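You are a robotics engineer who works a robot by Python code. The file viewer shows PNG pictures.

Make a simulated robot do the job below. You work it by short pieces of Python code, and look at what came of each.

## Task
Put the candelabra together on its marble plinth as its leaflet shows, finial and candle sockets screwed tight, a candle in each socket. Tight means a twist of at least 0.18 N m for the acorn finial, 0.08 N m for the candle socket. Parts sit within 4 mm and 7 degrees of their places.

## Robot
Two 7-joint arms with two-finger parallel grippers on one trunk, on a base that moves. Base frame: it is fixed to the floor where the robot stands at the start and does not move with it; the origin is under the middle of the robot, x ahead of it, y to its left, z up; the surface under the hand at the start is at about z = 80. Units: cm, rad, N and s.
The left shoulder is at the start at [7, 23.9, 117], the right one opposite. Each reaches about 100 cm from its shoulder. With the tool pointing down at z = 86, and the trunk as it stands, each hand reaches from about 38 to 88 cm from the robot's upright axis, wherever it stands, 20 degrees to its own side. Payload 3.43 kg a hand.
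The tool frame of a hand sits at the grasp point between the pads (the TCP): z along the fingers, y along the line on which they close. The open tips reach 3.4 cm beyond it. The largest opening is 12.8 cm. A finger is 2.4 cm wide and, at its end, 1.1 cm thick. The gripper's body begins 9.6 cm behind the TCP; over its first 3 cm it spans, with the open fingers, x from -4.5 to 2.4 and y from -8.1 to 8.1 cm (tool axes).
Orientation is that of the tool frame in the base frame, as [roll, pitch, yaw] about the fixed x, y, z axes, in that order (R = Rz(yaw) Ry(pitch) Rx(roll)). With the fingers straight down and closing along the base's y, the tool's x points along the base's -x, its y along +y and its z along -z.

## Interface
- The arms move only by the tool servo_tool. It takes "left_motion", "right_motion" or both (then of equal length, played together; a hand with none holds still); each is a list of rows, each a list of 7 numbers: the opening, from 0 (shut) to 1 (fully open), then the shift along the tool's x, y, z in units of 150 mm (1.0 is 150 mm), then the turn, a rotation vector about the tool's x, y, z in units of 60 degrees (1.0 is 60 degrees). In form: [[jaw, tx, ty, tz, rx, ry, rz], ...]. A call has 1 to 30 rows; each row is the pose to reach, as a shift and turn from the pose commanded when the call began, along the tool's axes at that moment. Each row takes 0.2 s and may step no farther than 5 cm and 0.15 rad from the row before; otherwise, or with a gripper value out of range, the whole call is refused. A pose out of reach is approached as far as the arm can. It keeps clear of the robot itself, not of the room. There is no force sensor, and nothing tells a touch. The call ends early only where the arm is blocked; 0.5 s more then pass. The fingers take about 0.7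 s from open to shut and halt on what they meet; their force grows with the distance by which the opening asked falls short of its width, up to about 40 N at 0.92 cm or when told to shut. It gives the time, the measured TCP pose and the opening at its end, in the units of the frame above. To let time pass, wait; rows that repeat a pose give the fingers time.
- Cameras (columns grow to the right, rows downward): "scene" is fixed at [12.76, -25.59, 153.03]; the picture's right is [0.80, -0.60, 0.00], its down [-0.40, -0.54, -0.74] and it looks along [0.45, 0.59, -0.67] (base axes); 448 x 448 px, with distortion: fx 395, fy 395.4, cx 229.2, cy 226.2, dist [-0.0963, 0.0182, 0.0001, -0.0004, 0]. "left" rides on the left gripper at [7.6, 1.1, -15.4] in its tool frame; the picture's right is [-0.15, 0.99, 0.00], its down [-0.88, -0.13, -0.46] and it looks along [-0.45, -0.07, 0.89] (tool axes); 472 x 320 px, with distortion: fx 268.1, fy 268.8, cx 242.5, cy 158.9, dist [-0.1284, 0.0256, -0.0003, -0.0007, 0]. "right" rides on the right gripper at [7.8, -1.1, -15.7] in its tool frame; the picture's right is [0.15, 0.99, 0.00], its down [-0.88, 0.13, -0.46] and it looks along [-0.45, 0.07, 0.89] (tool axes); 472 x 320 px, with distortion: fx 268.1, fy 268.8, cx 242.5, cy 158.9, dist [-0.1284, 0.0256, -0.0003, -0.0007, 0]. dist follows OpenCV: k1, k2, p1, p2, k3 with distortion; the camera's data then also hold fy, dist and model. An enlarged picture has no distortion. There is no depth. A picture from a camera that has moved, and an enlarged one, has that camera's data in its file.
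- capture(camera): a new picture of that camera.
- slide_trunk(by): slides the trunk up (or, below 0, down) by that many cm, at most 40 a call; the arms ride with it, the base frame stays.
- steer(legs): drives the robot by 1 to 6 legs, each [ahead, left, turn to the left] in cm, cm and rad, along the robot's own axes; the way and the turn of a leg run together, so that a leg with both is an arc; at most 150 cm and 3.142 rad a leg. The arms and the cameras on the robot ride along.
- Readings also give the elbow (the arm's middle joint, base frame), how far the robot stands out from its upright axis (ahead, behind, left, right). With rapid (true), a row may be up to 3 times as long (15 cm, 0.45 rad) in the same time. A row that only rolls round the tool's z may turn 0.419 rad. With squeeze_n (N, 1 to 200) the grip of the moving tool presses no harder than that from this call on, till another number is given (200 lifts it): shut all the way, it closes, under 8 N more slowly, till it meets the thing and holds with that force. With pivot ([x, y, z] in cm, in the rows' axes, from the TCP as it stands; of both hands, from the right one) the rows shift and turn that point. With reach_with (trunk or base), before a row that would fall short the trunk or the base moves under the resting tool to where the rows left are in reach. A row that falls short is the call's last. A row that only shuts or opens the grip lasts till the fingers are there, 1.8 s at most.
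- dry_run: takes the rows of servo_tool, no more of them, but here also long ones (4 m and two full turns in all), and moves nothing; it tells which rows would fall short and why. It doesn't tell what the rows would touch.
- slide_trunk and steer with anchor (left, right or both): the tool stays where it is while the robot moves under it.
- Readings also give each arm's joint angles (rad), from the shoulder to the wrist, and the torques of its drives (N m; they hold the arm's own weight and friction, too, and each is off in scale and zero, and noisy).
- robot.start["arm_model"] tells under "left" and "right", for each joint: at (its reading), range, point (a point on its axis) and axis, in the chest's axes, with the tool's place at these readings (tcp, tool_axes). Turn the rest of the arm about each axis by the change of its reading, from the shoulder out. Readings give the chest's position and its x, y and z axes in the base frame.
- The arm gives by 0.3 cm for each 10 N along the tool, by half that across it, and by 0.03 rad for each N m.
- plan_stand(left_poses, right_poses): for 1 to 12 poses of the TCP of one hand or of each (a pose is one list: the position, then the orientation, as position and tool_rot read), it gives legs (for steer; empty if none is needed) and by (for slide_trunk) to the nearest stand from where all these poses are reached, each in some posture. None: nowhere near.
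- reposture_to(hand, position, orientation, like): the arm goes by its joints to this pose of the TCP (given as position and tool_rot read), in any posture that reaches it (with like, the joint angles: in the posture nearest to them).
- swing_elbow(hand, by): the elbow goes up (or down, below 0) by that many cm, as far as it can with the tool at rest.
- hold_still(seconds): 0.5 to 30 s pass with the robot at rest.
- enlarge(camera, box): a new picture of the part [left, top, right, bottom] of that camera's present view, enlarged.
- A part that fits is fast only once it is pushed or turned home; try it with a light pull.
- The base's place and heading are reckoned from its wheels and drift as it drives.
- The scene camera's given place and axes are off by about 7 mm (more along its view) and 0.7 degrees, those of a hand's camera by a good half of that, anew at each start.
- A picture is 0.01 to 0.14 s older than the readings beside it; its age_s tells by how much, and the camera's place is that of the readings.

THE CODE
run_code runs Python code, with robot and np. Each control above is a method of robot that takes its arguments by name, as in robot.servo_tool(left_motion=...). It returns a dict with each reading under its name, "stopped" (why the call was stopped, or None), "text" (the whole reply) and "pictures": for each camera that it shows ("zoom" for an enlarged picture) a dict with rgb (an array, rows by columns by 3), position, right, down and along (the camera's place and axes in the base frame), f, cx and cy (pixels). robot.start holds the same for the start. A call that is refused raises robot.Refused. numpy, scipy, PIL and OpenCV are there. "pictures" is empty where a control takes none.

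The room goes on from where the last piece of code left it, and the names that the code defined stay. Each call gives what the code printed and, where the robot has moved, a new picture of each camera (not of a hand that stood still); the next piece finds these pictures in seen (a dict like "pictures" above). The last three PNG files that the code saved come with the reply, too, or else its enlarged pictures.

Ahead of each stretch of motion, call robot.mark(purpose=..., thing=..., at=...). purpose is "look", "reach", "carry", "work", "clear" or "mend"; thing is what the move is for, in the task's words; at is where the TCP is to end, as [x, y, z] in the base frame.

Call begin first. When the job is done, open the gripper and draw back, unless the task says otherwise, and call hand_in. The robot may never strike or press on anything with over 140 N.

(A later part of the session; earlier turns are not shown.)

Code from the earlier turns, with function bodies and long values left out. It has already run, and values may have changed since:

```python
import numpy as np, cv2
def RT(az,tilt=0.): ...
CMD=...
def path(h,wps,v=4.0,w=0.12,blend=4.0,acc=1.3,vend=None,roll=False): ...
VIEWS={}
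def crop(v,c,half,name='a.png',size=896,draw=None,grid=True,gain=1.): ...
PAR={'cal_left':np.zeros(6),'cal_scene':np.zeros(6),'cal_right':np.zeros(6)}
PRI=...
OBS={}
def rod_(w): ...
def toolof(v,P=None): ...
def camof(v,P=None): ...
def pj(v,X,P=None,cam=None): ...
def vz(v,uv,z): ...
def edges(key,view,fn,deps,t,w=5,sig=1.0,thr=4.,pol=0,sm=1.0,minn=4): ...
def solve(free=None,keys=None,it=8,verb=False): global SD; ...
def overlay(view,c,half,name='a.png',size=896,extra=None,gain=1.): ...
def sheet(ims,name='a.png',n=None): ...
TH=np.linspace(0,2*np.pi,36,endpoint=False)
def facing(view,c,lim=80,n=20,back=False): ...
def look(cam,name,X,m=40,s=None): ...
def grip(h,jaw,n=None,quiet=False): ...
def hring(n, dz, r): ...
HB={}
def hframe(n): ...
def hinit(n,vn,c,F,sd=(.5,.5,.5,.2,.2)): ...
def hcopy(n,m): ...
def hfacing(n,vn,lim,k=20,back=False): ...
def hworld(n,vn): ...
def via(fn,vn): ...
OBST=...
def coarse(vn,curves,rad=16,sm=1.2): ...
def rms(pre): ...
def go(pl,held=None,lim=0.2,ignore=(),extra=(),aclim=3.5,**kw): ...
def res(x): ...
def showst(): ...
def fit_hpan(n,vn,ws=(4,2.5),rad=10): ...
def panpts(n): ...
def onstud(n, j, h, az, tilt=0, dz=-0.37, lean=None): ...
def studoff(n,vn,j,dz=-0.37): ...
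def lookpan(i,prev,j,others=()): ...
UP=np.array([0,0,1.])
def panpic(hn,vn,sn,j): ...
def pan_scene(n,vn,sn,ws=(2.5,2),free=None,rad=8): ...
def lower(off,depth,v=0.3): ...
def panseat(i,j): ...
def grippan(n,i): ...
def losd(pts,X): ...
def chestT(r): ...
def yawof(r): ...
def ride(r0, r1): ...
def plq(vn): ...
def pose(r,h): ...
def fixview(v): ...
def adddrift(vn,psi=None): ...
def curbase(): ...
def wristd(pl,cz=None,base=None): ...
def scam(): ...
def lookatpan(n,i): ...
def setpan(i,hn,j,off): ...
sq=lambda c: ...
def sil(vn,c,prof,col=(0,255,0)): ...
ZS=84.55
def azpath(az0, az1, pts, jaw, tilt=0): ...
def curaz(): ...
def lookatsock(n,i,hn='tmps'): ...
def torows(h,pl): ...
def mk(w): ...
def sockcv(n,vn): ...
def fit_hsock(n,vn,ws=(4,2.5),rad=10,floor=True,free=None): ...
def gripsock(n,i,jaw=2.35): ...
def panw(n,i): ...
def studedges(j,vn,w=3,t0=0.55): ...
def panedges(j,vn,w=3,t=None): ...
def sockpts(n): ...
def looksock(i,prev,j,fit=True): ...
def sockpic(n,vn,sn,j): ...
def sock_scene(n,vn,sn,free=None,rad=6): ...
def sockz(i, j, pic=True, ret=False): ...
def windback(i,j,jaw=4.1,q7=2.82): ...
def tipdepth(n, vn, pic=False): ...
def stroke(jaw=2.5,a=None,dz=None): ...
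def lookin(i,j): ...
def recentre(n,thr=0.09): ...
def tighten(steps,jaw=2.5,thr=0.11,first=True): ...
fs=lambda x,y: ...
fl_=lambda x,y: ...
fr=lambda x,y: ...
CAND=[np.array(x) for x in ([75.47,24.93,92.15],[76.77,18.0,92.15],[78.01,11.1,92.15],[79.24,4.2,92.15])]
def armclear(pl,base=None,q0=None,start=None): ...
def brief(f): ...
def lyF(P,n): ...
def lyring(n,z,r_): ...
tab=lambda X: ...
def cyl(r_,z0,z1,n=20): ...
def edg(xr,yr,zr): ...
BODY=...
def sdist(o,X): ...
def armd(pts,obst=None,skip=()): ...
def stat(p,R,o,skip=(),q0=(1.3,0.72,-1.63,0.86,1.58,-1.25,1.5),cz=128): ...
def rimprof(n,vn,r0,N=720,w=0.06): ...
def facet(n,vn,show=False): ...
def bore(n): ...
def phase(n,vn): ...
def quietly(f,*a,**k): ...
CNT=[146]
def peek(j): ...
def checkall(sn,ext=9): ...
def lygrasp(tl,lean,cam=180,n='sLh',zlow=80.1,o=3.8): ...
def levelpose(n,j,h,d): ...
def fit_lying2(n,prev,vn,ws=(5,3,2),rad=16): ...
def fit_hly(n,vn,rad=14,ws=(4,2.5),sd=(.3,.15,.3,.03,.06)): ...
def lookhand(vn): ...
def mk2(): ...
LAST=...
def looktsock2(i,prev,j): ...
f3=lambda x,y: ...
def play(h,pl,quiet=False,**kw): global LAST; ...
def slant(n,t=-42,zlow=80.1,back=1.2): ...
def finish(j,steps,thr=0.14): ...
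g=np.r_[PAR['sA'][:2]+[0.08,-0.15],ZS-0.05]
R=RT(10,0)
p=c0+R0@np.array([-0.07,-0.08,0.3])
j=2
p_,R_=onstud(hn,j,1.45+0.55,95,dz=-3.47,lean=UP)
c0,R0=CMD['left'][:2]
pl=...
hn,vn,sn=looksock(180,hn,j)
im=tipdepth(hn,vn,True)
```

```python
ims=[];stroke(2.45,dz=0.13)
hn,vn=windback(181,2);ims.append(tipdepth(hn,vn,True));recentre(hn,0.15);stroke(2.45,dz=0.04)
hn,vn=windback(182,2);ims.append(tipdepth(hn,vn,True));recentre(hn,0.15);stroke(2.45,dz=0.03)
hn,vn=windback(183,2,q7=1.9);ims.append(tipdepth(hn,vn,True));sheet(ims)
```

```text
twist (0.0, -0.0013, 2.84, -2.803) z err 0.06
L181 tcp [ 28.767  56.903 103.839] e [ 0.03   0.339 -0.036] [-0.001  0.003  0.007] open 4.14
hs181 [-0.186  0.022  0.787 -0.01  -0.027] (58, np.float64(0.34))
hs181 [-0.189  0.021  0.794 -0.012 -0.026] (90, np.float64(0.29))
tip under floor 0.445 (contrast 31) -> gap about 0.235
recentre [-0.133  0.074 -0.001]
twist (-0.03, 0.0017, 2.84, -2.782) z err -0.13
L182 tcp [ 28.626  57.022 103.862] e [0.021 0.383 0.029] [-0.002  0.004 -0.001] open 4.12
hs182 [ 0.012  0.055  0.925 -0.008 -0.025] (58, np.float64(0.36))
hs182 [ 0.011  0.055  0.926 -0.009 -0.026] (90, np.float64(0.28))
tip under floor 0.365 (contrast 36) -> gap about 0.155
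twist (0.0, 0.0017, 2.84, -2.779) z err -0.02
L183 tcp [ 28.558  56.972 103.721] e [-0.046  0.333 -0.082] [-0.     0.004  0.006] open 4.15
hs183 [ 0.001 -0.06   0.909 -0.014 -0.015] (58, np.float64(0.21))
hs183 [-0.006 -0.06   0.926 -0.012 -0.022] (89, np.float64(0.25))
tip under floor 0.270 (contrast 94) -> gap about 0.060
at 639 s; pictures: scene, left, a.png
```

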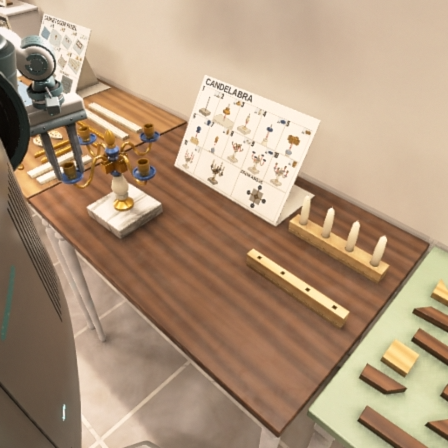

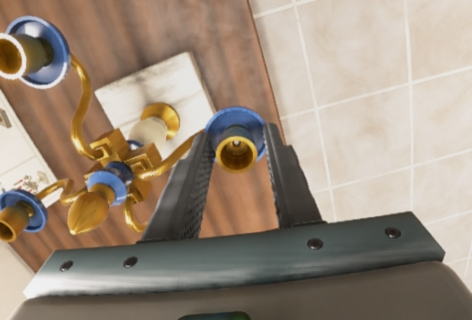

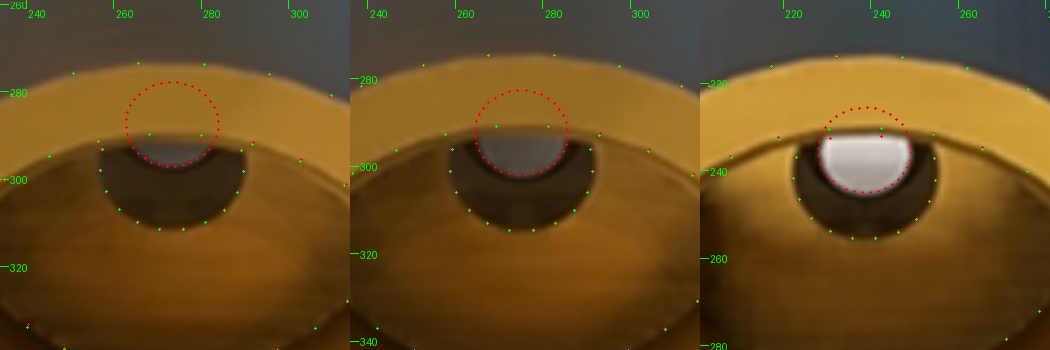

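```python
CNT[0]=184
n0,n1=finish(2,[2.1,0.35,0.3,0.3,0.3,0.3,0.3,0.3],thr=0.15)
sheet([tipdepth(n1,'L'+n1[2:],True)])
```

```text
closed (-0.04, -0.0025, 2.71, 1.85)
    hs184 [-0.01   0.012  0.925] facet (np.float64(3.0), 0.11)
2.1 (-0.01, -0.0003, 2.71, -0.234)
    hs185 [0.011 0.004 0.9  ] facet (np.float64(3.2), 0.32)
0.35 (-0.06, -0.0034, 2.71, -0.569)
    hs186 [0.009 0.002 0.902] facet (np.float64(3.4), 0.15)
0.3 (-0.05, -0.0053, 2.71, -0.864)
    hs187 [0.009 0.002 0.904] facet (np.float64(3.1), 0.24)
0.3 (-0.45, -0.0183, 2.77, -1.154)
    hs188 [-0.089  0.156  0.927] facet (np.float64(2.6), -2.87)
hs188 [-0.065  0.153  0.883  0.008  0.037] (50, np.float64(0.99))
tip under floor 0.915 (contrast 22) -> gap about 0.705
at 644 s; pictures: scene, left, a.png
```

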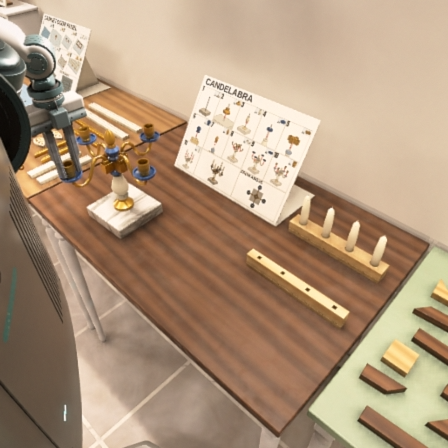

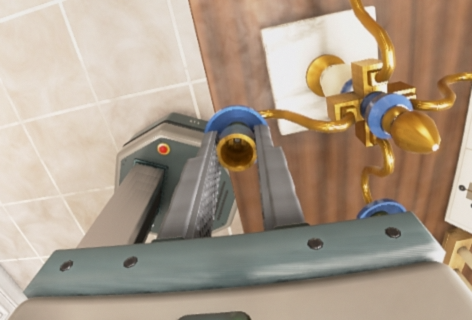

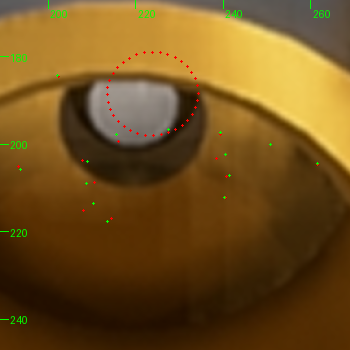

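```python
robot.mark(purpose='clear',thing='candle socket',at=[28.7,56.8,103.8])
r=grip('left',4.6);OBST['sockOn2']=('c',PAR['st2'][0],PAR['st2'][1],1.55,99,102.8)
checkall('S189');print(curaz())
look('left','L189',[PAR['st%d'%j_][:3]+[0,0,3.8] for j_ in (2,3)]+[PAR['st2'][:3]+[-3,-3,0],PAR['st2'][:3]+[3,3,0],PAR['hubOn'][:3]+[0,0,8],PAR['hubOn'][:3]+[4,4,-3]],20)
look('scene','S190',[c_+d_ for c_ in CAND for d_ in ([0,0,1],[0,0,-10])],12)
# candle: PAR = wick base (x,y,z), lean x, lean y; candS = r low, z knee, r shoulder, z shoulder
PAR['candS']=np.array([1.1,-4.6,0.85,-0.95,0.36]);PRI['candS']=(PAR['candS'].copy(),np.array([.1,.5,.1,.1,.05]))
def candr(P,z):S=P['candS'];return np.interp(z,[S[1],S[3]],[S[0],S[2]])
def candF(P,n):return rod_([P[n][3],P[n][4],0])
def candsil(n,sg,held=None):
    def f(P,t,v):
        if held:tp,tR=toolof(VIEWS[held],P);c=tp+tR@P[n][:3];ax=tR@HB[n]@candF(P,n)[:,2]
        else:c=P[n][:3];ax=candF(P,n)[:,2]
        X=c+t[:,None]*ax;d=X-camof(v,P)[0];dp=d-(d@ax)[:,None]*ax;L=np.linalg.norm(dp,axis=1)[:,None];s=np.cross(dp/L,ax);r_=candr(P,t)[:,None];k=r_/L
        return X+r_*(sg*s*np.sqrt(1-k*k)-k*dp/L)
    return f
def candring(n,iz,ir):return lambda P,t,v:P[n][:3]+np.stack([P['candS'][ir]*np.cos(t),P['candS'][ir]*np.sin(t),0*t+(0 if iz is None else P['candS'][iz])],1)@candF(P,n).T
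for i in range(4):PAR['cd%d'%i]=np.r_[CAND[i],0,0];PRI['cd%d'%i]=(PAR['cd%d'%i].copy(),np.array([.3,.3,.1,.02,.02]))
TC=np.r_[np.linspace(-8,-5,10),np.linspace(-4.2,-1.3,8)]
for w_ in (4,2.5):
    for i in range(4):
        n='cd%d'%i
        for v_ in ('S190','L109'):
            if v_=='L109' and i==3:continue
            for sg in (-1,1):edges(n+'_s%d'%sg,v_,candsil(n,sg),[n,'candS'],TC,w=w_+(2 if v_=='L109' else 0),thr=2)
            edges(n+'_sh',v_,candring(n,3,2),[n,'candS'],facing(v_,PAR[n],60,9),w=w_-1,thr=0.6)
    solve(['cd0','cd1','cd2','cd3','candS'])
print(PAR['candS']);[print(PAR['cd%d'%i],rms('cd%d'%i)) for i in range(4)]
sheet([overlay('S190',PAR['cd%d'%i][:3]-[0,0,4],110,None,400) for i in (1,3)]+[overlay('L109',PAR['cd1'][:3]-[0,0,4],130,None,400)],'b.png')
```

```text
left t 644.8 pos [ 28.648  56.916 103.7  ] err [ 0.044  0.277 -0.103] rot err [-0.004  0.     0.   ] open 4.56 stopped None
   q [1.077, 2.269, -1.792, 2.248, 1.44, -0.894, -1.173] tau [-6.74, 12.92, 8.49, -2.2, -0.26, -0.38, 0.06] elbow [2.58, 60.88, 148.21] chest [0.31, 0.43, 137.36]
plinth shift px [[-0.10000000149011612, -0.10000000149011612], [-0.20000000298023224, -0.10000000149011612], [-0.30000001192092896, -0.20000000298023224]]
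276.98143256209903
L189 tcp [ 28.604  56.885 103.735] e [-0.001  0.247 -0.068] [-0.004  0.     0.002] open 4.56
[ 1.036 -4.35   0.811 -0.876  0.36 ]
[75.446 24.929 92.092  0.001 -0.001] (71, np.float64(0.15))
[76.686 18.056 92.206 -0.001 -0.001] (88, np.float64(0.27))
[77.947 11.161 92.214  0.    -0.002] (88, np.float64(0.17))
[79.26   4.289 92.169 -0.001  0.   ] (36, np.float64(0.15))
at 645 s; pictures: scene, left, a.png, b.png
```

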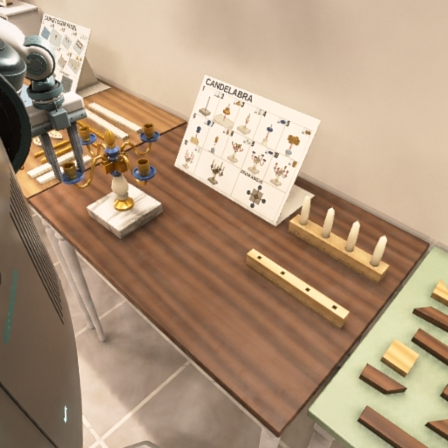

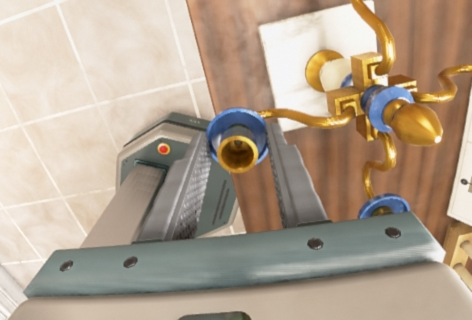

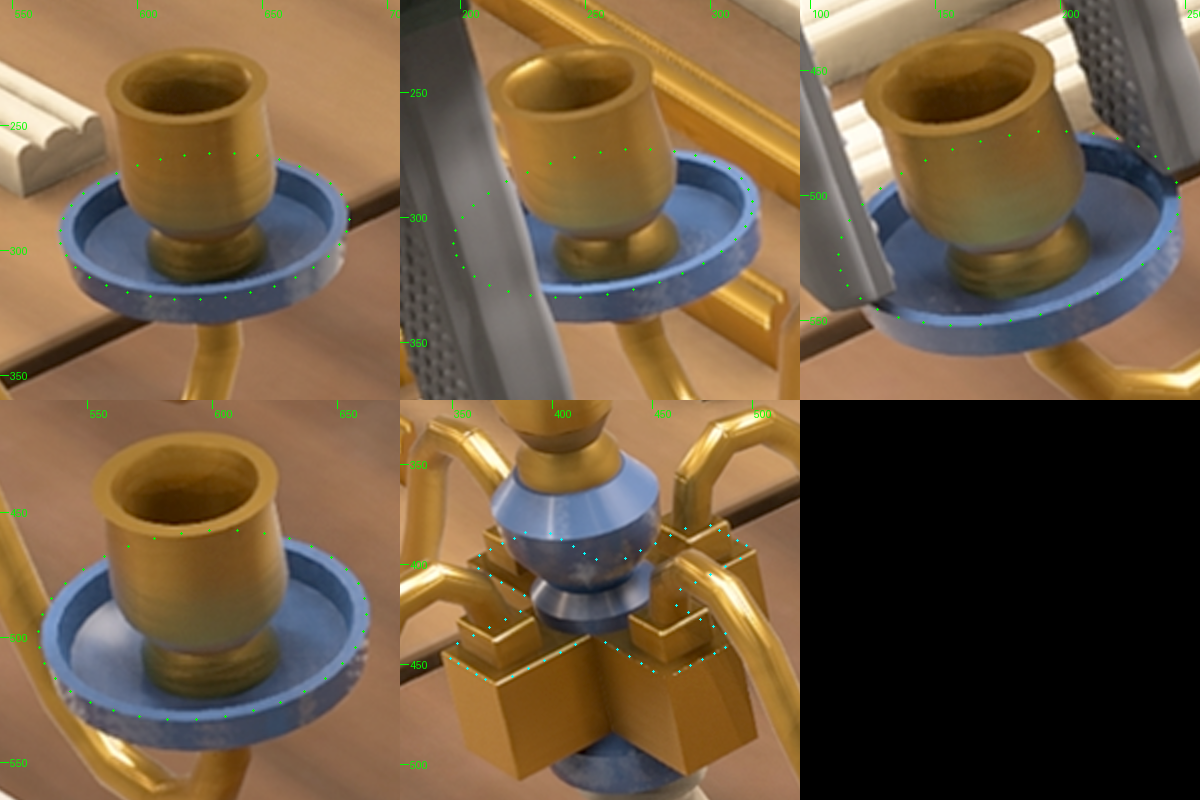

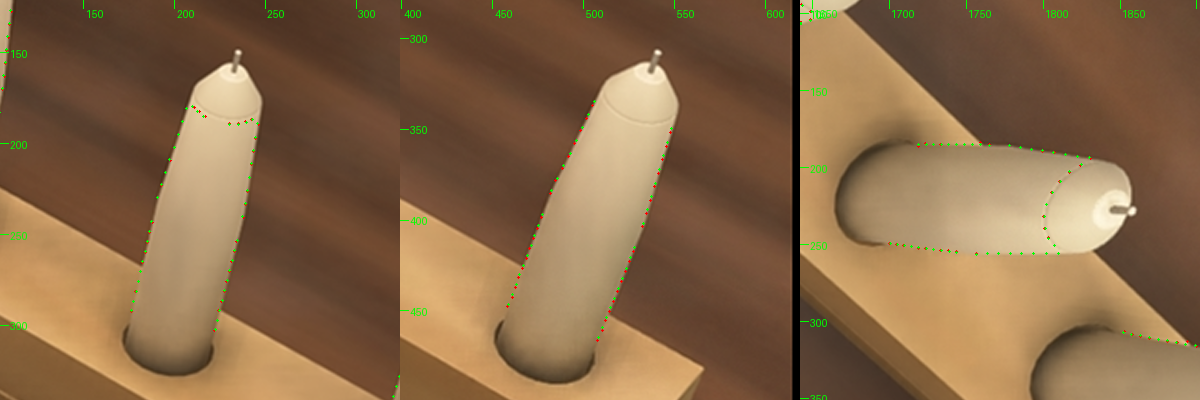

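```python
import inspect
r=robot.capture(camera='scene')
from PIL import Image
Image.fromarray(r['pictures']['scene']['rgb']).resize((896,896),Image.LANCZOS).save('s.png')
v=look('scene','S191',[c+[0,0,dz] for c in CAND for dz in (-13,1)],25)
ims=[crop('S191',pj('S191',np.mean(CAND,0)+[0,0,-6])[0],330,None,896,None,gain=1.2)]
sheet(ims,'a.png')
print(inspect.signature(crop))
```

```text
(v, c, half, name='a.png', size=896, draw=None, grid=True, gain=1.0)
at 645 s; pictures: s.png, a.png
```

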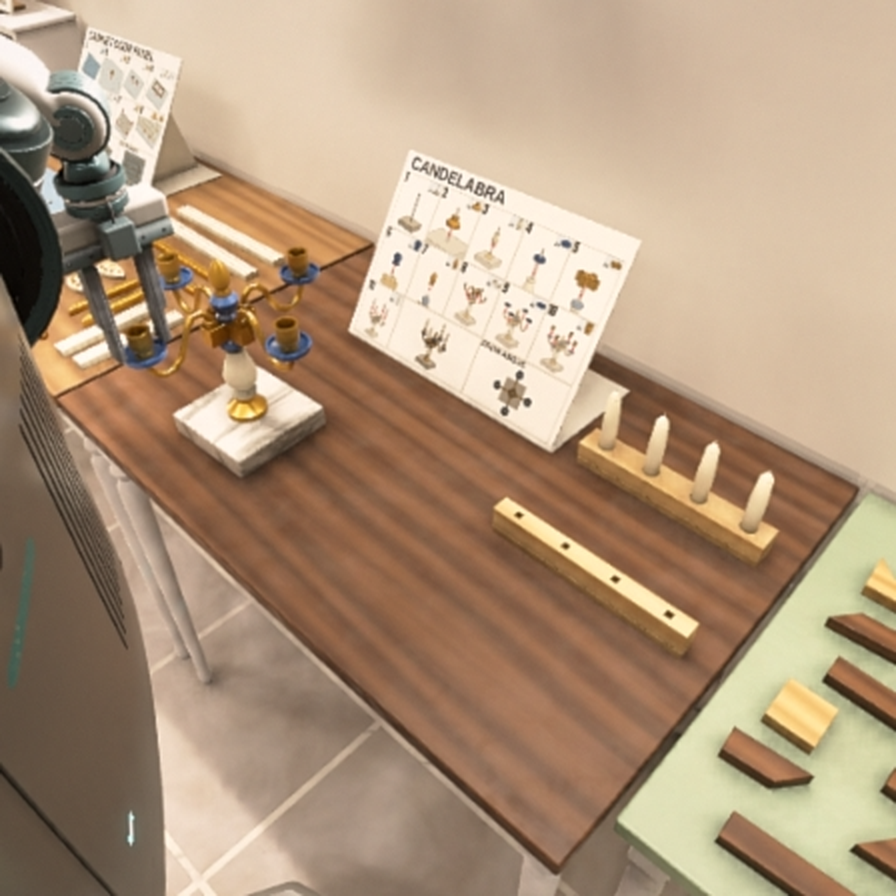

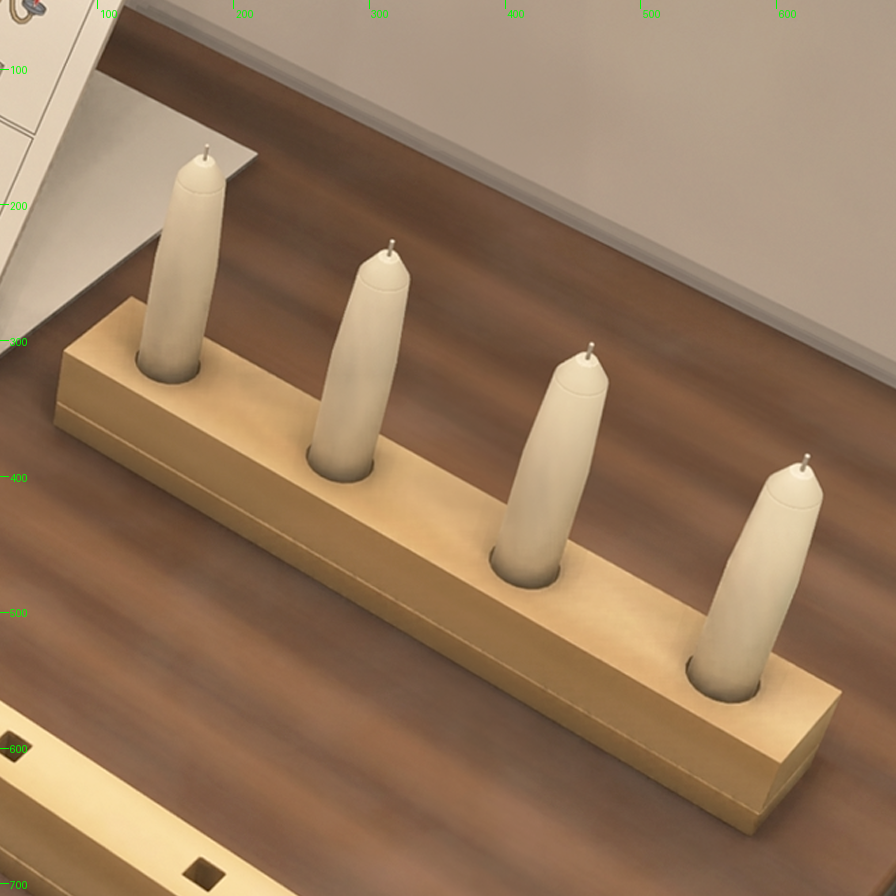

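```python
r=robot.enlarge(camera='scene',box=[170,140,230,200])
Image.fromarray(r['pictures']['zoom']['rgb']).resize((896,896),Image.LANCZOS).save('a.png')
for i,c in enumerate(CAND):
    for az in (280,):
        print(i,az,stat(c+[0,0,-3.75],RT(az),4.2,cz=137.4,q0=LAST['left_joint angles']))
for j in range(4):
    c=PAR['st%d'%j][:3].copy();c[2]=108.1
    print('k',j,stat(c,RT(280),2.1,cz=137.4,q0=LAST['left_joint angles']),stat(c+[0,0,8],RT(280),2.1,cz=137.4,q0=LAST['left_joint angles'])[1:])
print(BODY.min(0),BODY.max(0))
```

```text
0 280 ([(0.99, 'cand0'), (1.51, 'rackC'), (2.01, 'wick0'), (4.28, 'leaf')], (9.6, 'leaf'), 0.0, array([ 1.18,  0.84, -1.61,  1.19,  1.45, -1.17, -0.73]))
1 280 ([(0.99, 'cand1'), (1.51, 'rackC'), (2.01, 'wick1'), (4.85, 'table')], (13.8, 'leaf'), 0.0, array([ 1.19,  0.71, -1.6 ,  1.12,  1.43, -1.2 , -0.67]))
2 280 ([(0.99, 'cand2'), (1.51, 'rackC'), (2.01, 'wick2'), (4.85, 'table')], (14.1, 'wick2'), 0.01, array([ 1.2 ,  0.56, -1.59,  1.01,  1.42, -1.22, -0.63]))
3 280 ([(0.99, 'cand3'), (1.51, 'rackC'), (2.01, 'wick3'), (4.85, 'table')], (14.1, 'wick3'), 0.01, array([ 1.21,  0.4 , -1.58,  0.83,  1.42, -1.24, -0.65]))
k 0 ([(1.9, 'sockOn0'), (4.3, 'stud0'), (4.6, 'panOn0'), (4.76, 'armOn0')], (21.9, 'finOn'), 0.02, array([ 1.03,  1.81, -1.35,  1.66,  1.67, -1.26, -1.26])) ((29.4, 'finOn'), 0.0, array([ 0.96,  1.86, -1.12,  1.67,  1.72, -1.43, -1.27]))
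k 1 ([(1.9, 'sockOn1'), (4.3, 'stud1'), (4.6, 'panOn1'), (5.49, 'armOn1')], (21.9, 'finOn'), 0.02, array([ 1.05,  2.1 , -1.59,  1.69,  1.79, -1.08, -1.57])) ((29.4, 'finOn'), 0.0, array([ 0.98,  2.17, -1.39,  1.7 ,  1.87, -1.23, -1.6 ]))
k 2 ([(1.9, 'sockOn2'), (4.3, 'stud2'), (4.6, 'panOn2'), (4.76, 'armOn2')], (21.9, 'finOn'), 0.01, array([ 1.03,  2.31, -1.66,  2.27,  1.54, -0.97, -1.16])) ((29.4, 'finOn'), 0.0, array([ 0.98,  2.42, -1.43,  2.28,  1.75, -1.1 , -1.26]))
k 3 ([(1.9, 'sockOn3'), (4.3, 'stud3'), (4.6, 'panOn3'), (5.45, 'armOn3')], (21.9, 'finOn'), 0.0, array([ 1.03,  1.92, -1.39,  2.23,  1.51, -1.2 , -0.77])) ((29.4, 'finOn'), 0.0, array([ 0.99,  1.99, -1.14,  2.24,  1.68, -1.35, -0.82]))
[ -4.6  -6.5 -20.5] [10.318  6.5   -9.6  ]
at 645 s; pictures: a.png
```

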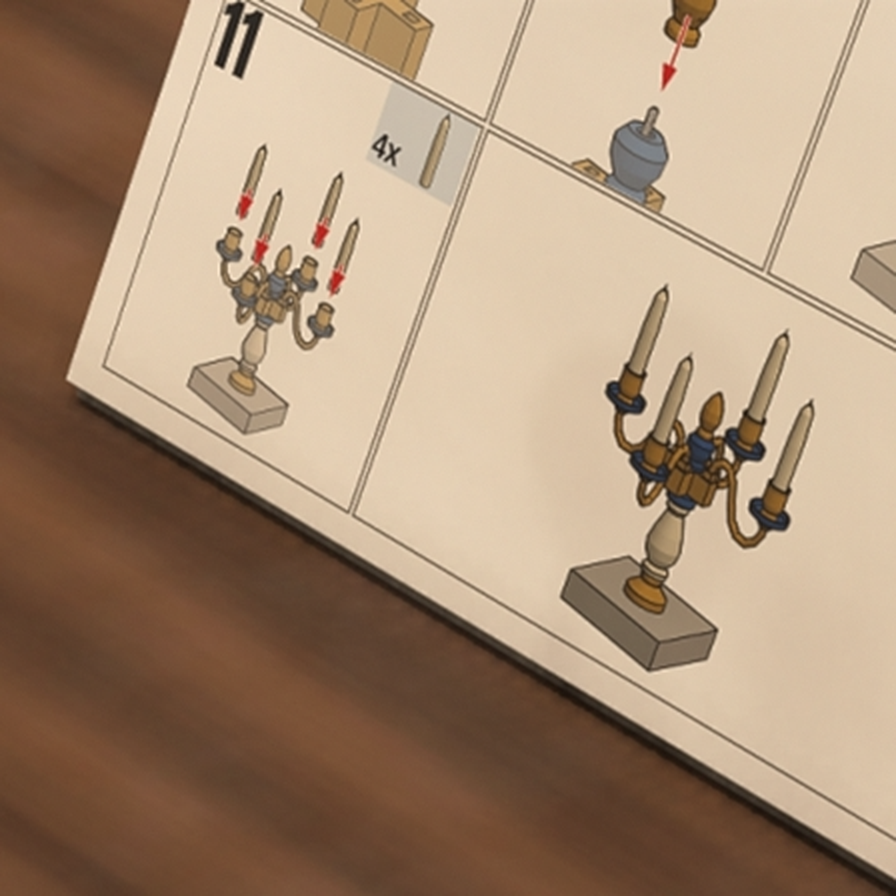

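```python
r=robot.enlarge(camera='scene',box=[178,146,200,168])
a=Image.fromarray(r['pictures']['zoom']['rgb']).resize((600,600),Image.LANCZOS)
r=robot.enlarge(camera='scene',box=[222,136,250,164])
b=Image.fromarray(r['pictures']['zoom']['rgb']).resize((600,600),Image.LANCZOS)
im=Image.new('RGB',(1200,600));im.paste(a,(0,0));im.paste(b,(600,0));im.save('a.png')
```

```text
at 645 s; pictures: a.png
```

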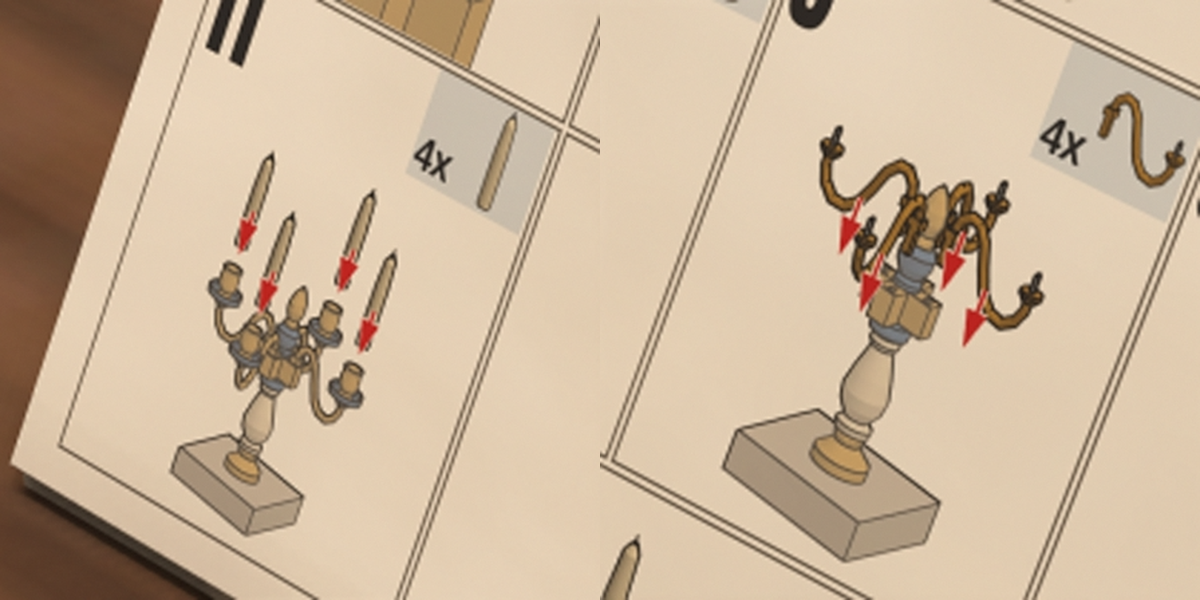

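```python
c0=CMD['left'][0].copy()
robot.mark(purpose='clear',thing='candle socket',at=[float(c0[0]),float(c0[1]),float(c0[2]+5)])
pl=path('left',[(c0+[0,0,5.0],RT(278),4.6,2.0)],acc=0.8)
ok=go(pl,lim=0.05,ignore=('sockOn2','panOn2','stud2','armOnb2'))
tgt=PAR['cd0'][:3].copy();tgt[2]=90.2
robot.mark(purpose='reach',thing='candle',at=[float(tgt[0]),float(tgt[1]),88.4])
pl=path('left',[(np.array([43,47,110.0]),RT(279),4.6,4.5),(np.array([tgt[0]-0.5,tgt[1]+0.2,103.5]),RT(280),4.6,4.5),(tgt+[0,0,8],RT(280),4.6,3),(tgt,RT(280),4.6,2.0)],blend=5,acc=1.0)
print(len(pl));wristd(pl)
if ok: go(pl,lim=0.6)
```

```text
clearance {'armOnb2': (1.61, 0), 'stud2': (1.13, 0), 'panOn2': (0.49, 0), 'sockOn2': (0.64, 0)}
arm clearance (18.5, 'finOn') 0 elbow zmin 148.7 end [  0.4  59.9 150.8] q end [ 1.04  2.32 -1.64  2.28  1.56 -0.99 -1.2 ] err 0.01
5 rows: every row is in reach
left t 646.6 pos [ 28.659  56.856 108.85 ] err [0.055 0.218 0.047] rot err [-0.001  0.004  0.003] open 4.56 stopped None
   q [1.044, 2.337, -1.644, 2.279, 1.559, -0.991, -1.211] tau [-7.51, 13.45, 8.72, -2.27, -0.35, -0.32, 0.09] elbow [0.97, 60.0, 151.45] chest [0.34, 0.35, 137.49]
22
clearance {'cand0': (1.17, 21)}
arm clearance (10.4, 'leaf') 21 elbow zmin 122.4 end [ 47.6  42.1 122.4] q end [ 1.02  0.84 -1.27  1.22  1.27 -1.34 -0.75] err 0.02
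22 rows: every row is in reach
left t 651.5 pos [75.643 25.168 90.1  ] err [ 0.197  0.239 -0.1  ] rot err [0.    0.004 0.003] open 4.56 stopped None
   q [1.009, 0.857, -1.251, 1.26, 1.264, -1.351, -0.728] tau [22.16, 11.44, 9.9, -0.35, -0.29, -0.18, -0.02] elbow [47.92, 42.01, 122.6] chest [0.57, 0.29, 137.51]
at 652 s; pictures: scene, left
```

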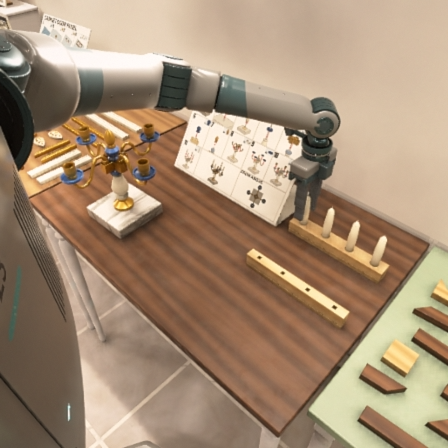

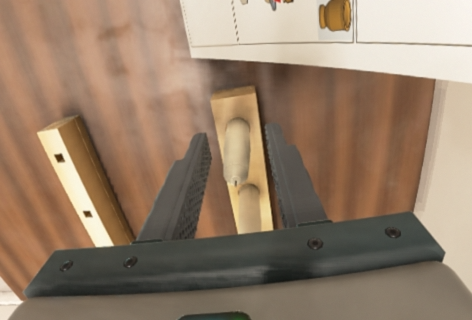

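```python
def lookc(vn):
    tp,tR=pose(LAST,'left');return look('left',vn,[tp+tR@d_ for d_ in np.array([[3,2.5,-4],[3,-2.5,-4],[-2,2.5,-5],[-2,-2.5,-5],[3,2,9],[3,-2,9],[0,0,12]])],20)
v=lookc('L192')
def cdraw(n,vn):
    v=VIEWS[vn];tt=np.linspace(-8.7,-0.876,20)
    return [(pj(vn,candsil(n,sg)(PAR,tt,v)),(0,255,0)) for sg in (-1,1)]+[(pj(vn,candring(n,3,2)(PAR,TH,v)),(255,0,255)),(pj(vn,candring(n,None,4)(PAR,TH,v)),(0,255,255))]
c=pj('L192',PAR['cd0'][:3]+[0,0,-4])[0]
sheet([crop('L192',c,220,None,700,cdraw('cd0','L192'),gain=1.2),crop('L192',c,220,None,700,None,gain=1.2)],n=2)
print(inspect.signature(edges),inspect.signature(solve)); print([ (k,) for k in OBS if k[0].startswith('cd')]); print({k:(type(x),np.shape(x)) for k,x in OBS[[k for k in OBS if k[0].startswith('cd')][0]].items()})
```

```text
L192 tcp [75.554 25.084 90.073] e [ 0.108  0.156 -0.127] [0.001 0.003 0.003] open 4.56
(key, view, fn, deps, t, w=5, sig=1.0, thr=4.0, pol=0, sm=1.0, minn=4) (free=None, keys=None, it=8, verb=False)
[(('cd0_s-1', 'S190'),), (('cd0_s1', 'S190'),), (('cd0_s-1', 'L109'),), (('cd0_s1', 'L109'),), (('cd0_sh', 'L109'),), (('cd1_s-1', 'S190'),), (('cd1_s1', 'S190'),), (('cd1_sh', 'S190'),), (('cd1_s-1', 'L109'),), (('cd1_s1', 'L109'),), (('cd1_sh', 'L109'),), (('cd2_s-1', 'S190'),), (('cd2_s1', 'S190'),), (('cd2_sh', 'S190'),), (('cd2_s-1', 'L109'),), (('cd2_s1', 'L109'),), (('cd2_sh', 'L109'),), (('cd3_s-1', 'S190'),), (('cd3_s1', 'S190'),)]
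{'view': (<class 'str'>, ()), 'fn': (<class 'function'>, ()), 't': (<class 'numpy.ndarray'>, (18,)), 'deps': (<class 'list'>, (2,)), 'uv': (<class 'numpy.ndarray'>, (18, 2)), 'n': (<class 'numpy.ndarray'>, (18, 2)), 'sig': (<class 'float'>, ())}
at 652 s; pictures: a.png
```

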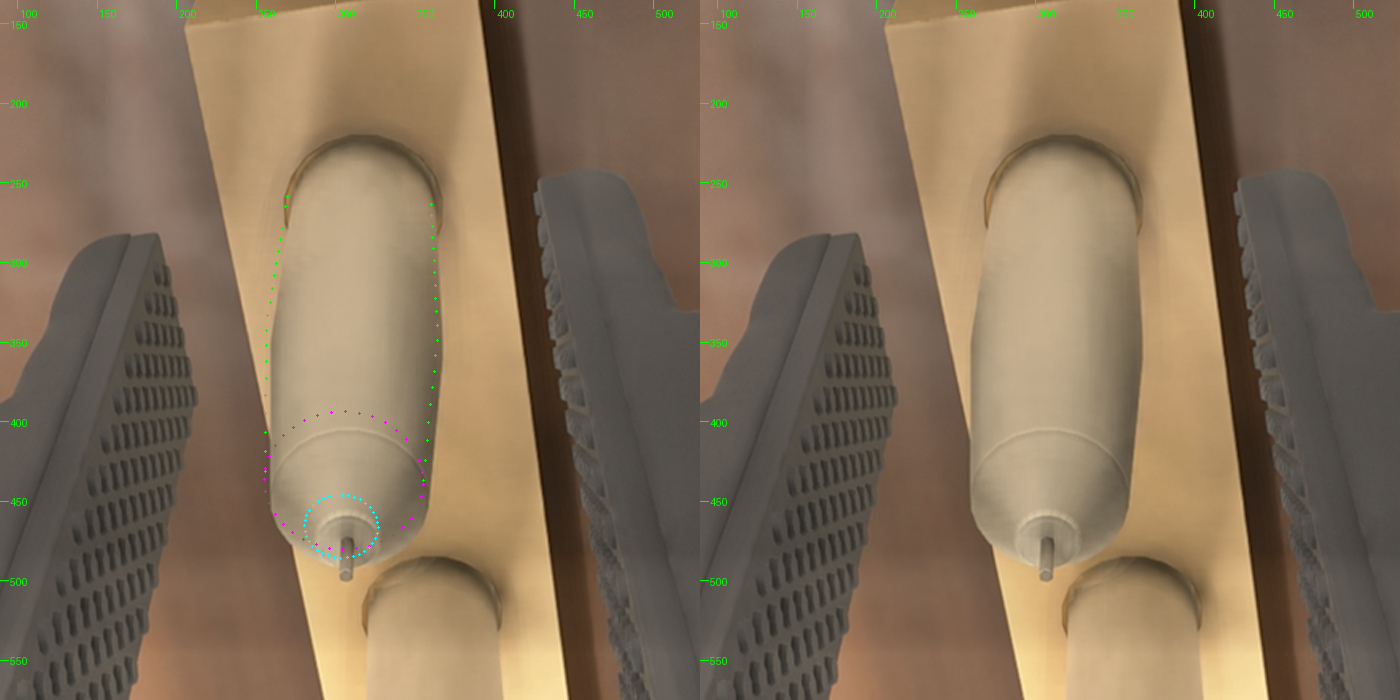

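```python
def fitcand(n,vn,c,z=92.1,show_=True):
    PAR[n]=np.r_[c[:2],z,0,0];PRI[n]=(PAR[n].copy(),np.array([.4,.4,.03,.01,.01]));v=VIEWS[vn]
    tt=np.linspace(-8.3,-1.2,20)
    cur=[(candsil(n,sg),tt) for sg in (-1,1)]+[(candring(n,3,2),TH)]
    sh=coarse(vn,cur,18)
    u=pj(vn,PAR[n][:3]+[0,0,-0.876])[0]+sh
    PAR[n][:2]=vz(vn,u,z-0.876)[:2]
    for w in (5,3,2.5):
        for sg in (-1,1):edges(n+'_s%d'%sg,vn,candsil(n,sg),[n,'candS'],tt,w=w)
        edges(n+'_sh',vn,candring(n,3,2),[n,'candS'],facing(vn,PAR[n],100,20,back=True),w=w)
        edges(n+'_sf',vn,candring(n,3,2),[n,'candS'],facing(vn,PAR[n],70,14),w=w)
        solve([n],[k for k in OBS if k[0].startswith(n+'_')])
    tp,tR=toolof(v);print(n,PAR[n].round(3),rms(n+'_'),'cand-tcp',(PAR[n][:3]-tp).round(3))
    if show_:sheet([crop(vn,pj(vn,PAR[n][:3]+[0,0,-4])[0],220,None,700,cdraw(n,vn),gain=1.2)],n=1)
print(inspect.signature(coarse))
fitcand('ca0','L192',PAR['cd0'])
```

```text
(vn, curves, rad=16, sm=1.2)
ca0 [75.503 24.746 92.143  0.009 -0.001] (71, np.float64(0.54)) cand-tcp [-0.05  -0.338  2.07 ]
at 652 s; pictures: a.png
```

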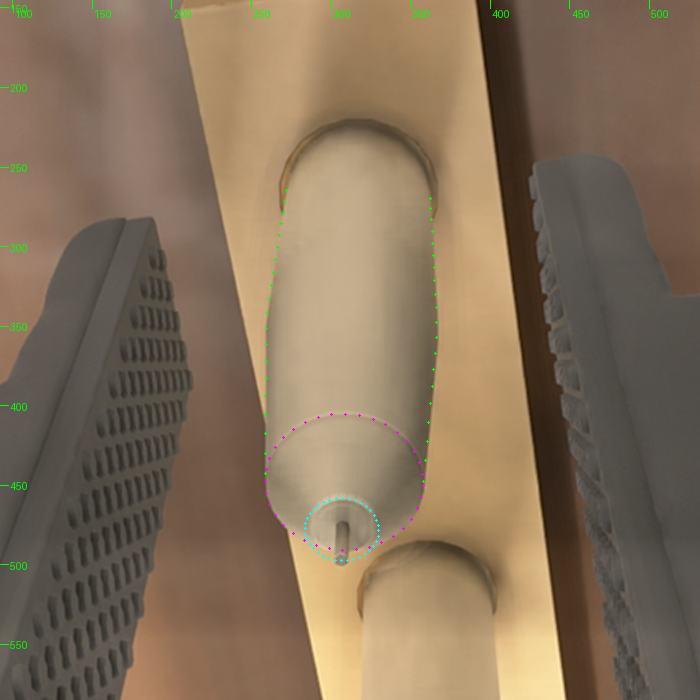

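```python
c0=CMD['left'][0].copy()
tg=c0+[-0.05,-0.30,-1.65]
pl=path('left',[(tg,RT(280),3.4,0.8)],acc=0.5)
play('left',pl)
r=grip('left',1.45)
lookc('L193')
fitcand('cb0','L193',PAR['ca0'],z=92.14)
```

```text
left t 653.1 pos [75.489 24.666 88.47 ] err [ 0.093  0.037 -0.08 ] rot err [-0.     0.008  0.002] open 3.36 stopped None
   q [0.991, 0.833, -1.253, 1.225, 1.255, -1.33, -0.737] tau [22.43, 11.5, 9.68, 0.38, -0.28, -0.24, 0.05] elbow [47.97, 41.86, 121.38] chest [0.58, 0.28, 137.51]
left t 653.7 pos [75.428 24.725 88.35 ] err [ 0.032  0.096 -0.2  ] rot err [-0.005  0.001  0.003] open 1.92 stopped None
   q [0.988, 0.838, -1.25, 1.232, 1.253, -1.323, -0.735] tau [22.11, 11.52, 9.61, -0.43, -0.36, -0.26, -0.02] elbow [47.96, 41.79, 121.26] chest [0.55, 0.29, 137.51]
L193 tcp [75.414 24.725 88.364] e [ 0.019  0.097 -0.186] [-0.005  0.001  0.004] open 1.92
cb0 [75.387 24.854 92.115 -0.015  0.011] (65, np.float64(0.74)) cand-tcp [-0.027  0.128  3.751]
at 654 s; pictures: scene, left, a.png
```

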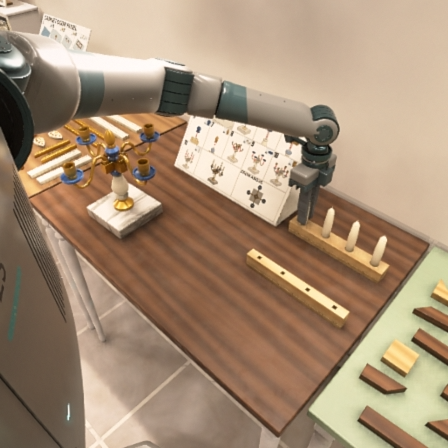

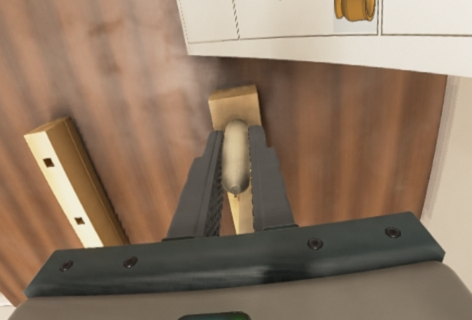

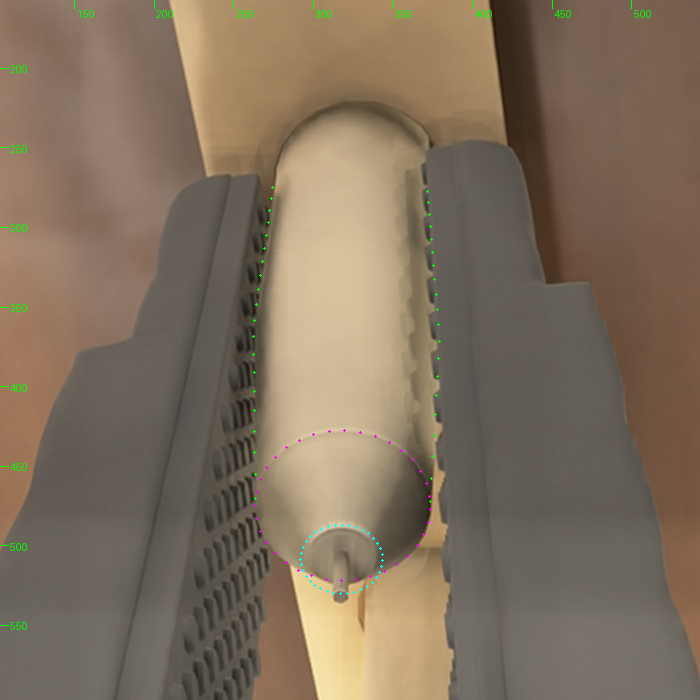

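```python
s=PAR['st1'][:3]
robot.mark(purpose='carry',thing='candle',at=[float(s[0]),float(s[1]),108.1])
for k in ('cand0','wick0'):OBST.pop(k,None)
c0=CMD['left'][0].copy()
r=play('left',path('left',[(c0+[0,0,3.0],None,None,1.2),(c0+[0,0,7.0],None,None,2.0)],acc=0.5))
lookc('L194')
tp,tR=pose(LAST,'left')
look('scene','S194',[tp+[0,0,-10],tp+[0,0,6],tp+[3,0,0],tp+[-3,0,0]],15)
sheet([crop('L194',pj('L194',tp+[0,0,-2])[0],220,None,700,None,gain=1.2),crop('S194',pj('S194',tp+[0,0,-4])[0],130,None,700,None,gain=1.3)],n=2)
```

```text
left t 655.9 pos [75.565 24.997 95.31 ] err [ 0.169  0.368 -0.24 ] rot err [-0.003  0.001  0.003] open 1.92 stopped None
   q [1.059, 0.897, -1.215, 1.347, 1.281, -1.443, -0.695] tau [23.09, 10.79, 10.64, 0.14, -0.25, -0.34, 0.05] elbow [47.82, 43.86, 124.42] chest [0.58, 0.3, 137.51]
L194 tcp [75.49  24.938 95.346] e [ 0.094  0.309 -0.204] [-0.003  0.002  0.003] open 1.92
at 656 s; pictures: scene, left, a.png
```

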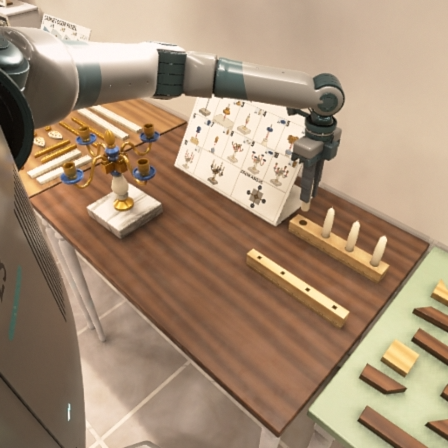

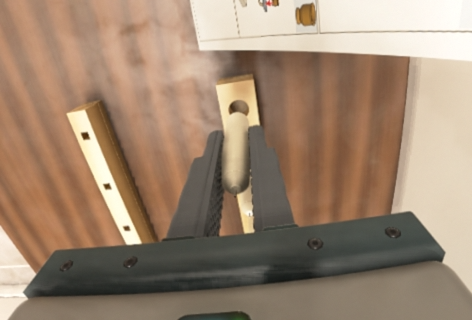

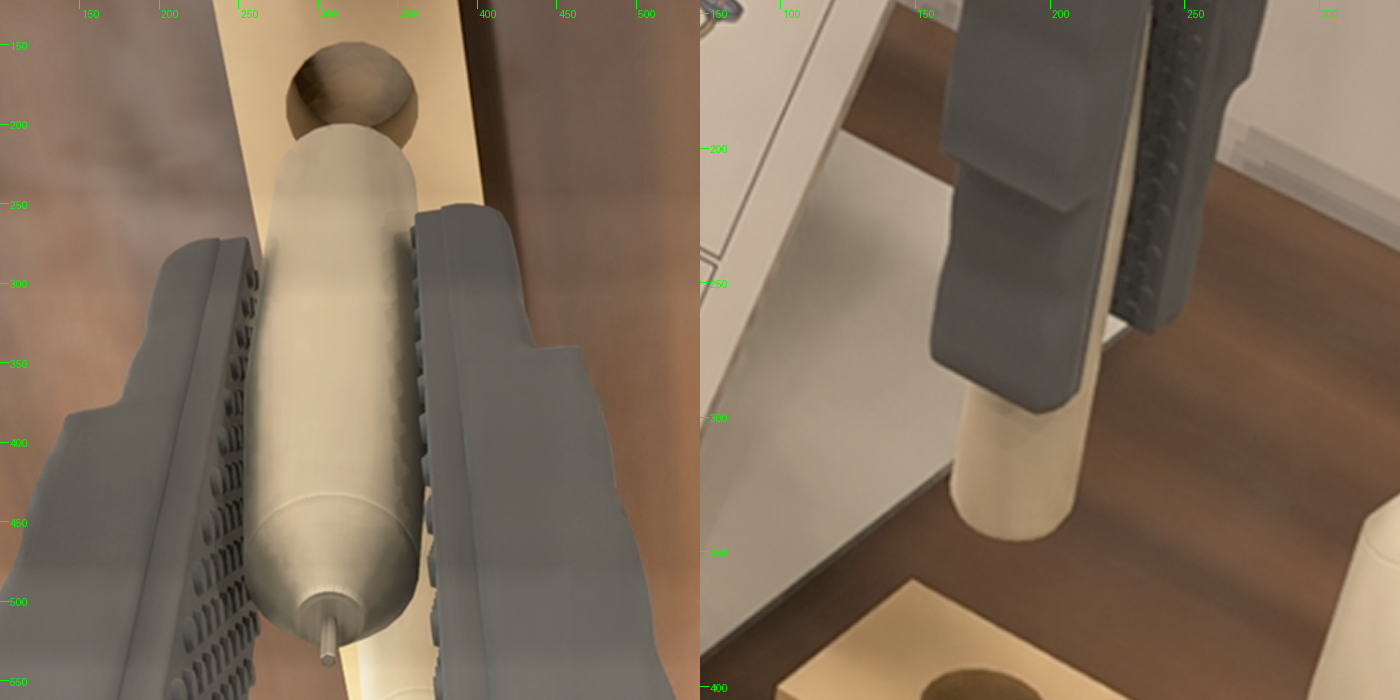

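```python
PAR['candB']=np.array([-11.3,1.03]);PRI['candB']=(PAR['candB'].copy(),np.array([0.5,0.05]))
def hcdraw(n,vn,hv=None):
    hv=hv or vn;v=VIEWS[vn];tt=np.linspace(PAR['candB'][0],-0.876,24)
    return [(pj(vn,candsil(n,sg,held=hv)(PAR,tt,v)),(0,255,0)) for sg in (-1,1)]+[(pj(vn,via(hring(n,('candS',3),('candS',2)),hv)(PAR,TH,v)),(255,0,255)),(pj(vn,via(hring(n,('candB',0),('candB',1)),hv)(PAR,TH,v)),(255,0,0))]
def fitheld(n,vn,ws=(6,3,2.5),free=()):
    tt=np.r_[np.linspace(-10.9,-7.9,8)]
    for w in ws:
        for sg in (-1,1):edges(n+'_s%d'%sg,vn,candsil(n,sg,held=vn),[n,'candS'],tt,w=w)
        edges(n+'_sh',vn,hring(n,('candS',3),('candS',2)),[n,'candS'],hfacing(n,vn,100,20,back=True),w=w)
        edges(n+'_sf',vn,hring(n,('candS',3),('candS',2)),[n,'candS'],hfacing(n,vn,70,14),w=w)
        edges(n+'_b',vn,hring(n,('candB',0),('candB',1)),[n,'candB'],hfacing(n,vn,70,14),w=w)
        solve([n]+list(free),[k for k in OBS if k[0].startswith(n+'_')])
    print(n,PAR[n].round(3),rms(n+'_'),PAR['candB'].round(3))
tp,tR=toolof(VIEWS['L194'])
hinit('hc194','L194',tp+[-0.03,0.12,3.75],np.eye(3),sd=(.3,.3,.08,.03,.03))
sheet([crop('L194',pj('L194',tp+[0,0,-2])[0],220,None,700,hcdraw('hc194','L194'),gain=1.2),crop('S194',pj('S194',tp+[0,0,-4])[0],130,None,700,hcdraw('hc194','S194','L194'),gain=1.3)],n=2)
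```

```text
at 656 s; pictures: a.png
```

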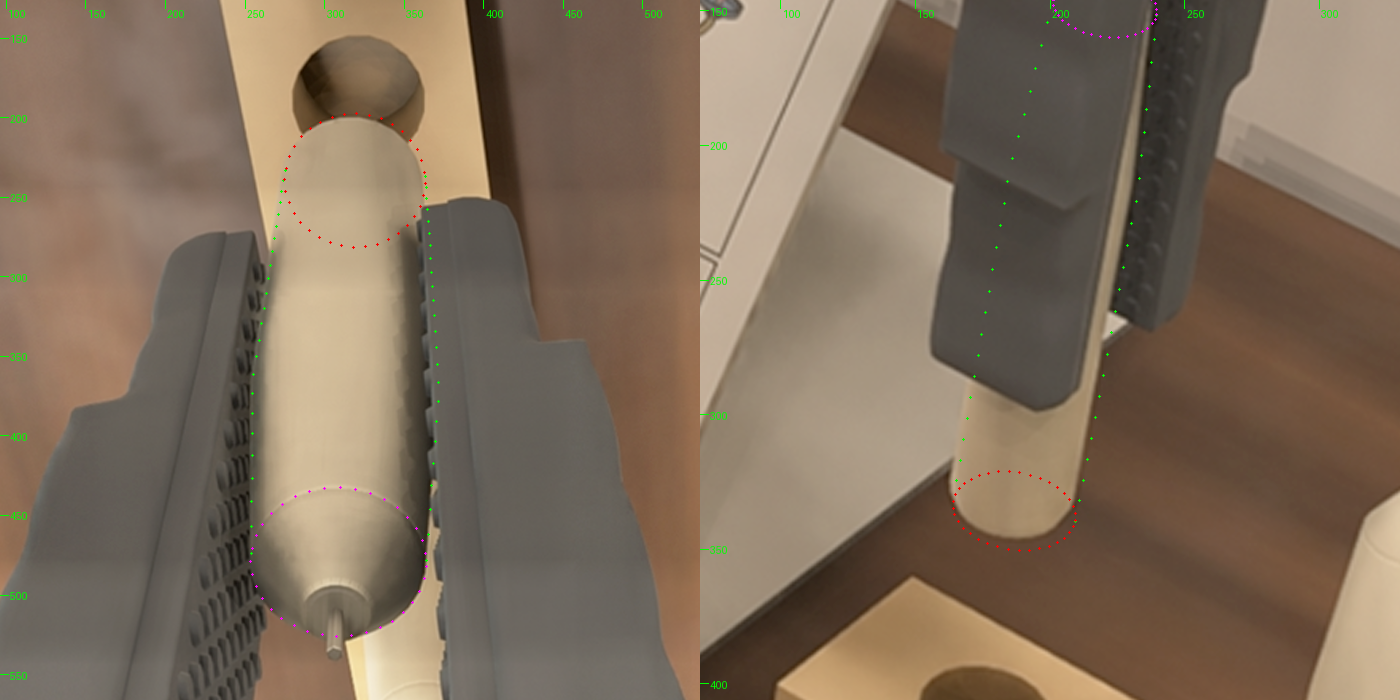

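```python
PAR['candB'][0]=-11.08
def fitheldS(n,vn,sn,w=4,top=-8.6):
    tt=np.linspace(-10.8,top,8)
    for sg in (-1,1):edges(n+'_S%d'%sg,sn,candsil(n,sg,held=vn),[n,'candS','n_'+vn],tt,w=w)
    tp,tR=toolof(VIEWS[vn]);d=hframe(n).T@(tR.T@(camof(sn)[0]-tp)-PAR[n][:3]);a=np.arctan2(d[1],d[0])+np.radians(np.linspace(-70,70,14))
    edges(n+'_Sb',sn,via(hring(n,('candB',0),('candB',1)),vn),[n,'candB','n_'+vn],a,w=w)
fitheld('hc194','L194',ws=(4,3))
for w in (4,3):
    fitheldS('hc194','L194','S194',w)
    solve(['hc194','candB','n_L194'],[k for k in OBS if k[0].startswith('hc194_')])
print(PAR['hc194'].round(3),PAR['candB'],PAR['n_L194'].round(3),rms('hc194_'))
c,F=hworld('hc194','L194');print(c,F[:,2],c+F[:,2]*PAR['candB'][0]-toolof(VIEWS['L194'])[0])
sheet([crop('L194',pj('L194',tp+[0,0,-2])[0],220,None,700,hcdraw('hc194','L194'),gain=1.2),crop('S194',pj('S194',tp+[0,0,-4])[0],130,None,700,hcdraw('hc194','S194','L194'),gain=1.3)],n=2)
```

```text
hc194 [ 0.104 -0.027 -3.75   0.003  0.005] (61, np.float64(0.31)) [-11.08   1.03]
[ 0.112 -0.025 -3.766  0.005  0.005] [-11.048   1.02 ] [-0.009  0.033  0.01   0.     0.    -0.   ] (91, np.float64(0.46))
[75.442 25.088 99.121] [ 0.005 -0.005  1.   ] [-0.089  0.172 -7.282]
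at 656 s; pictures: a.png
```

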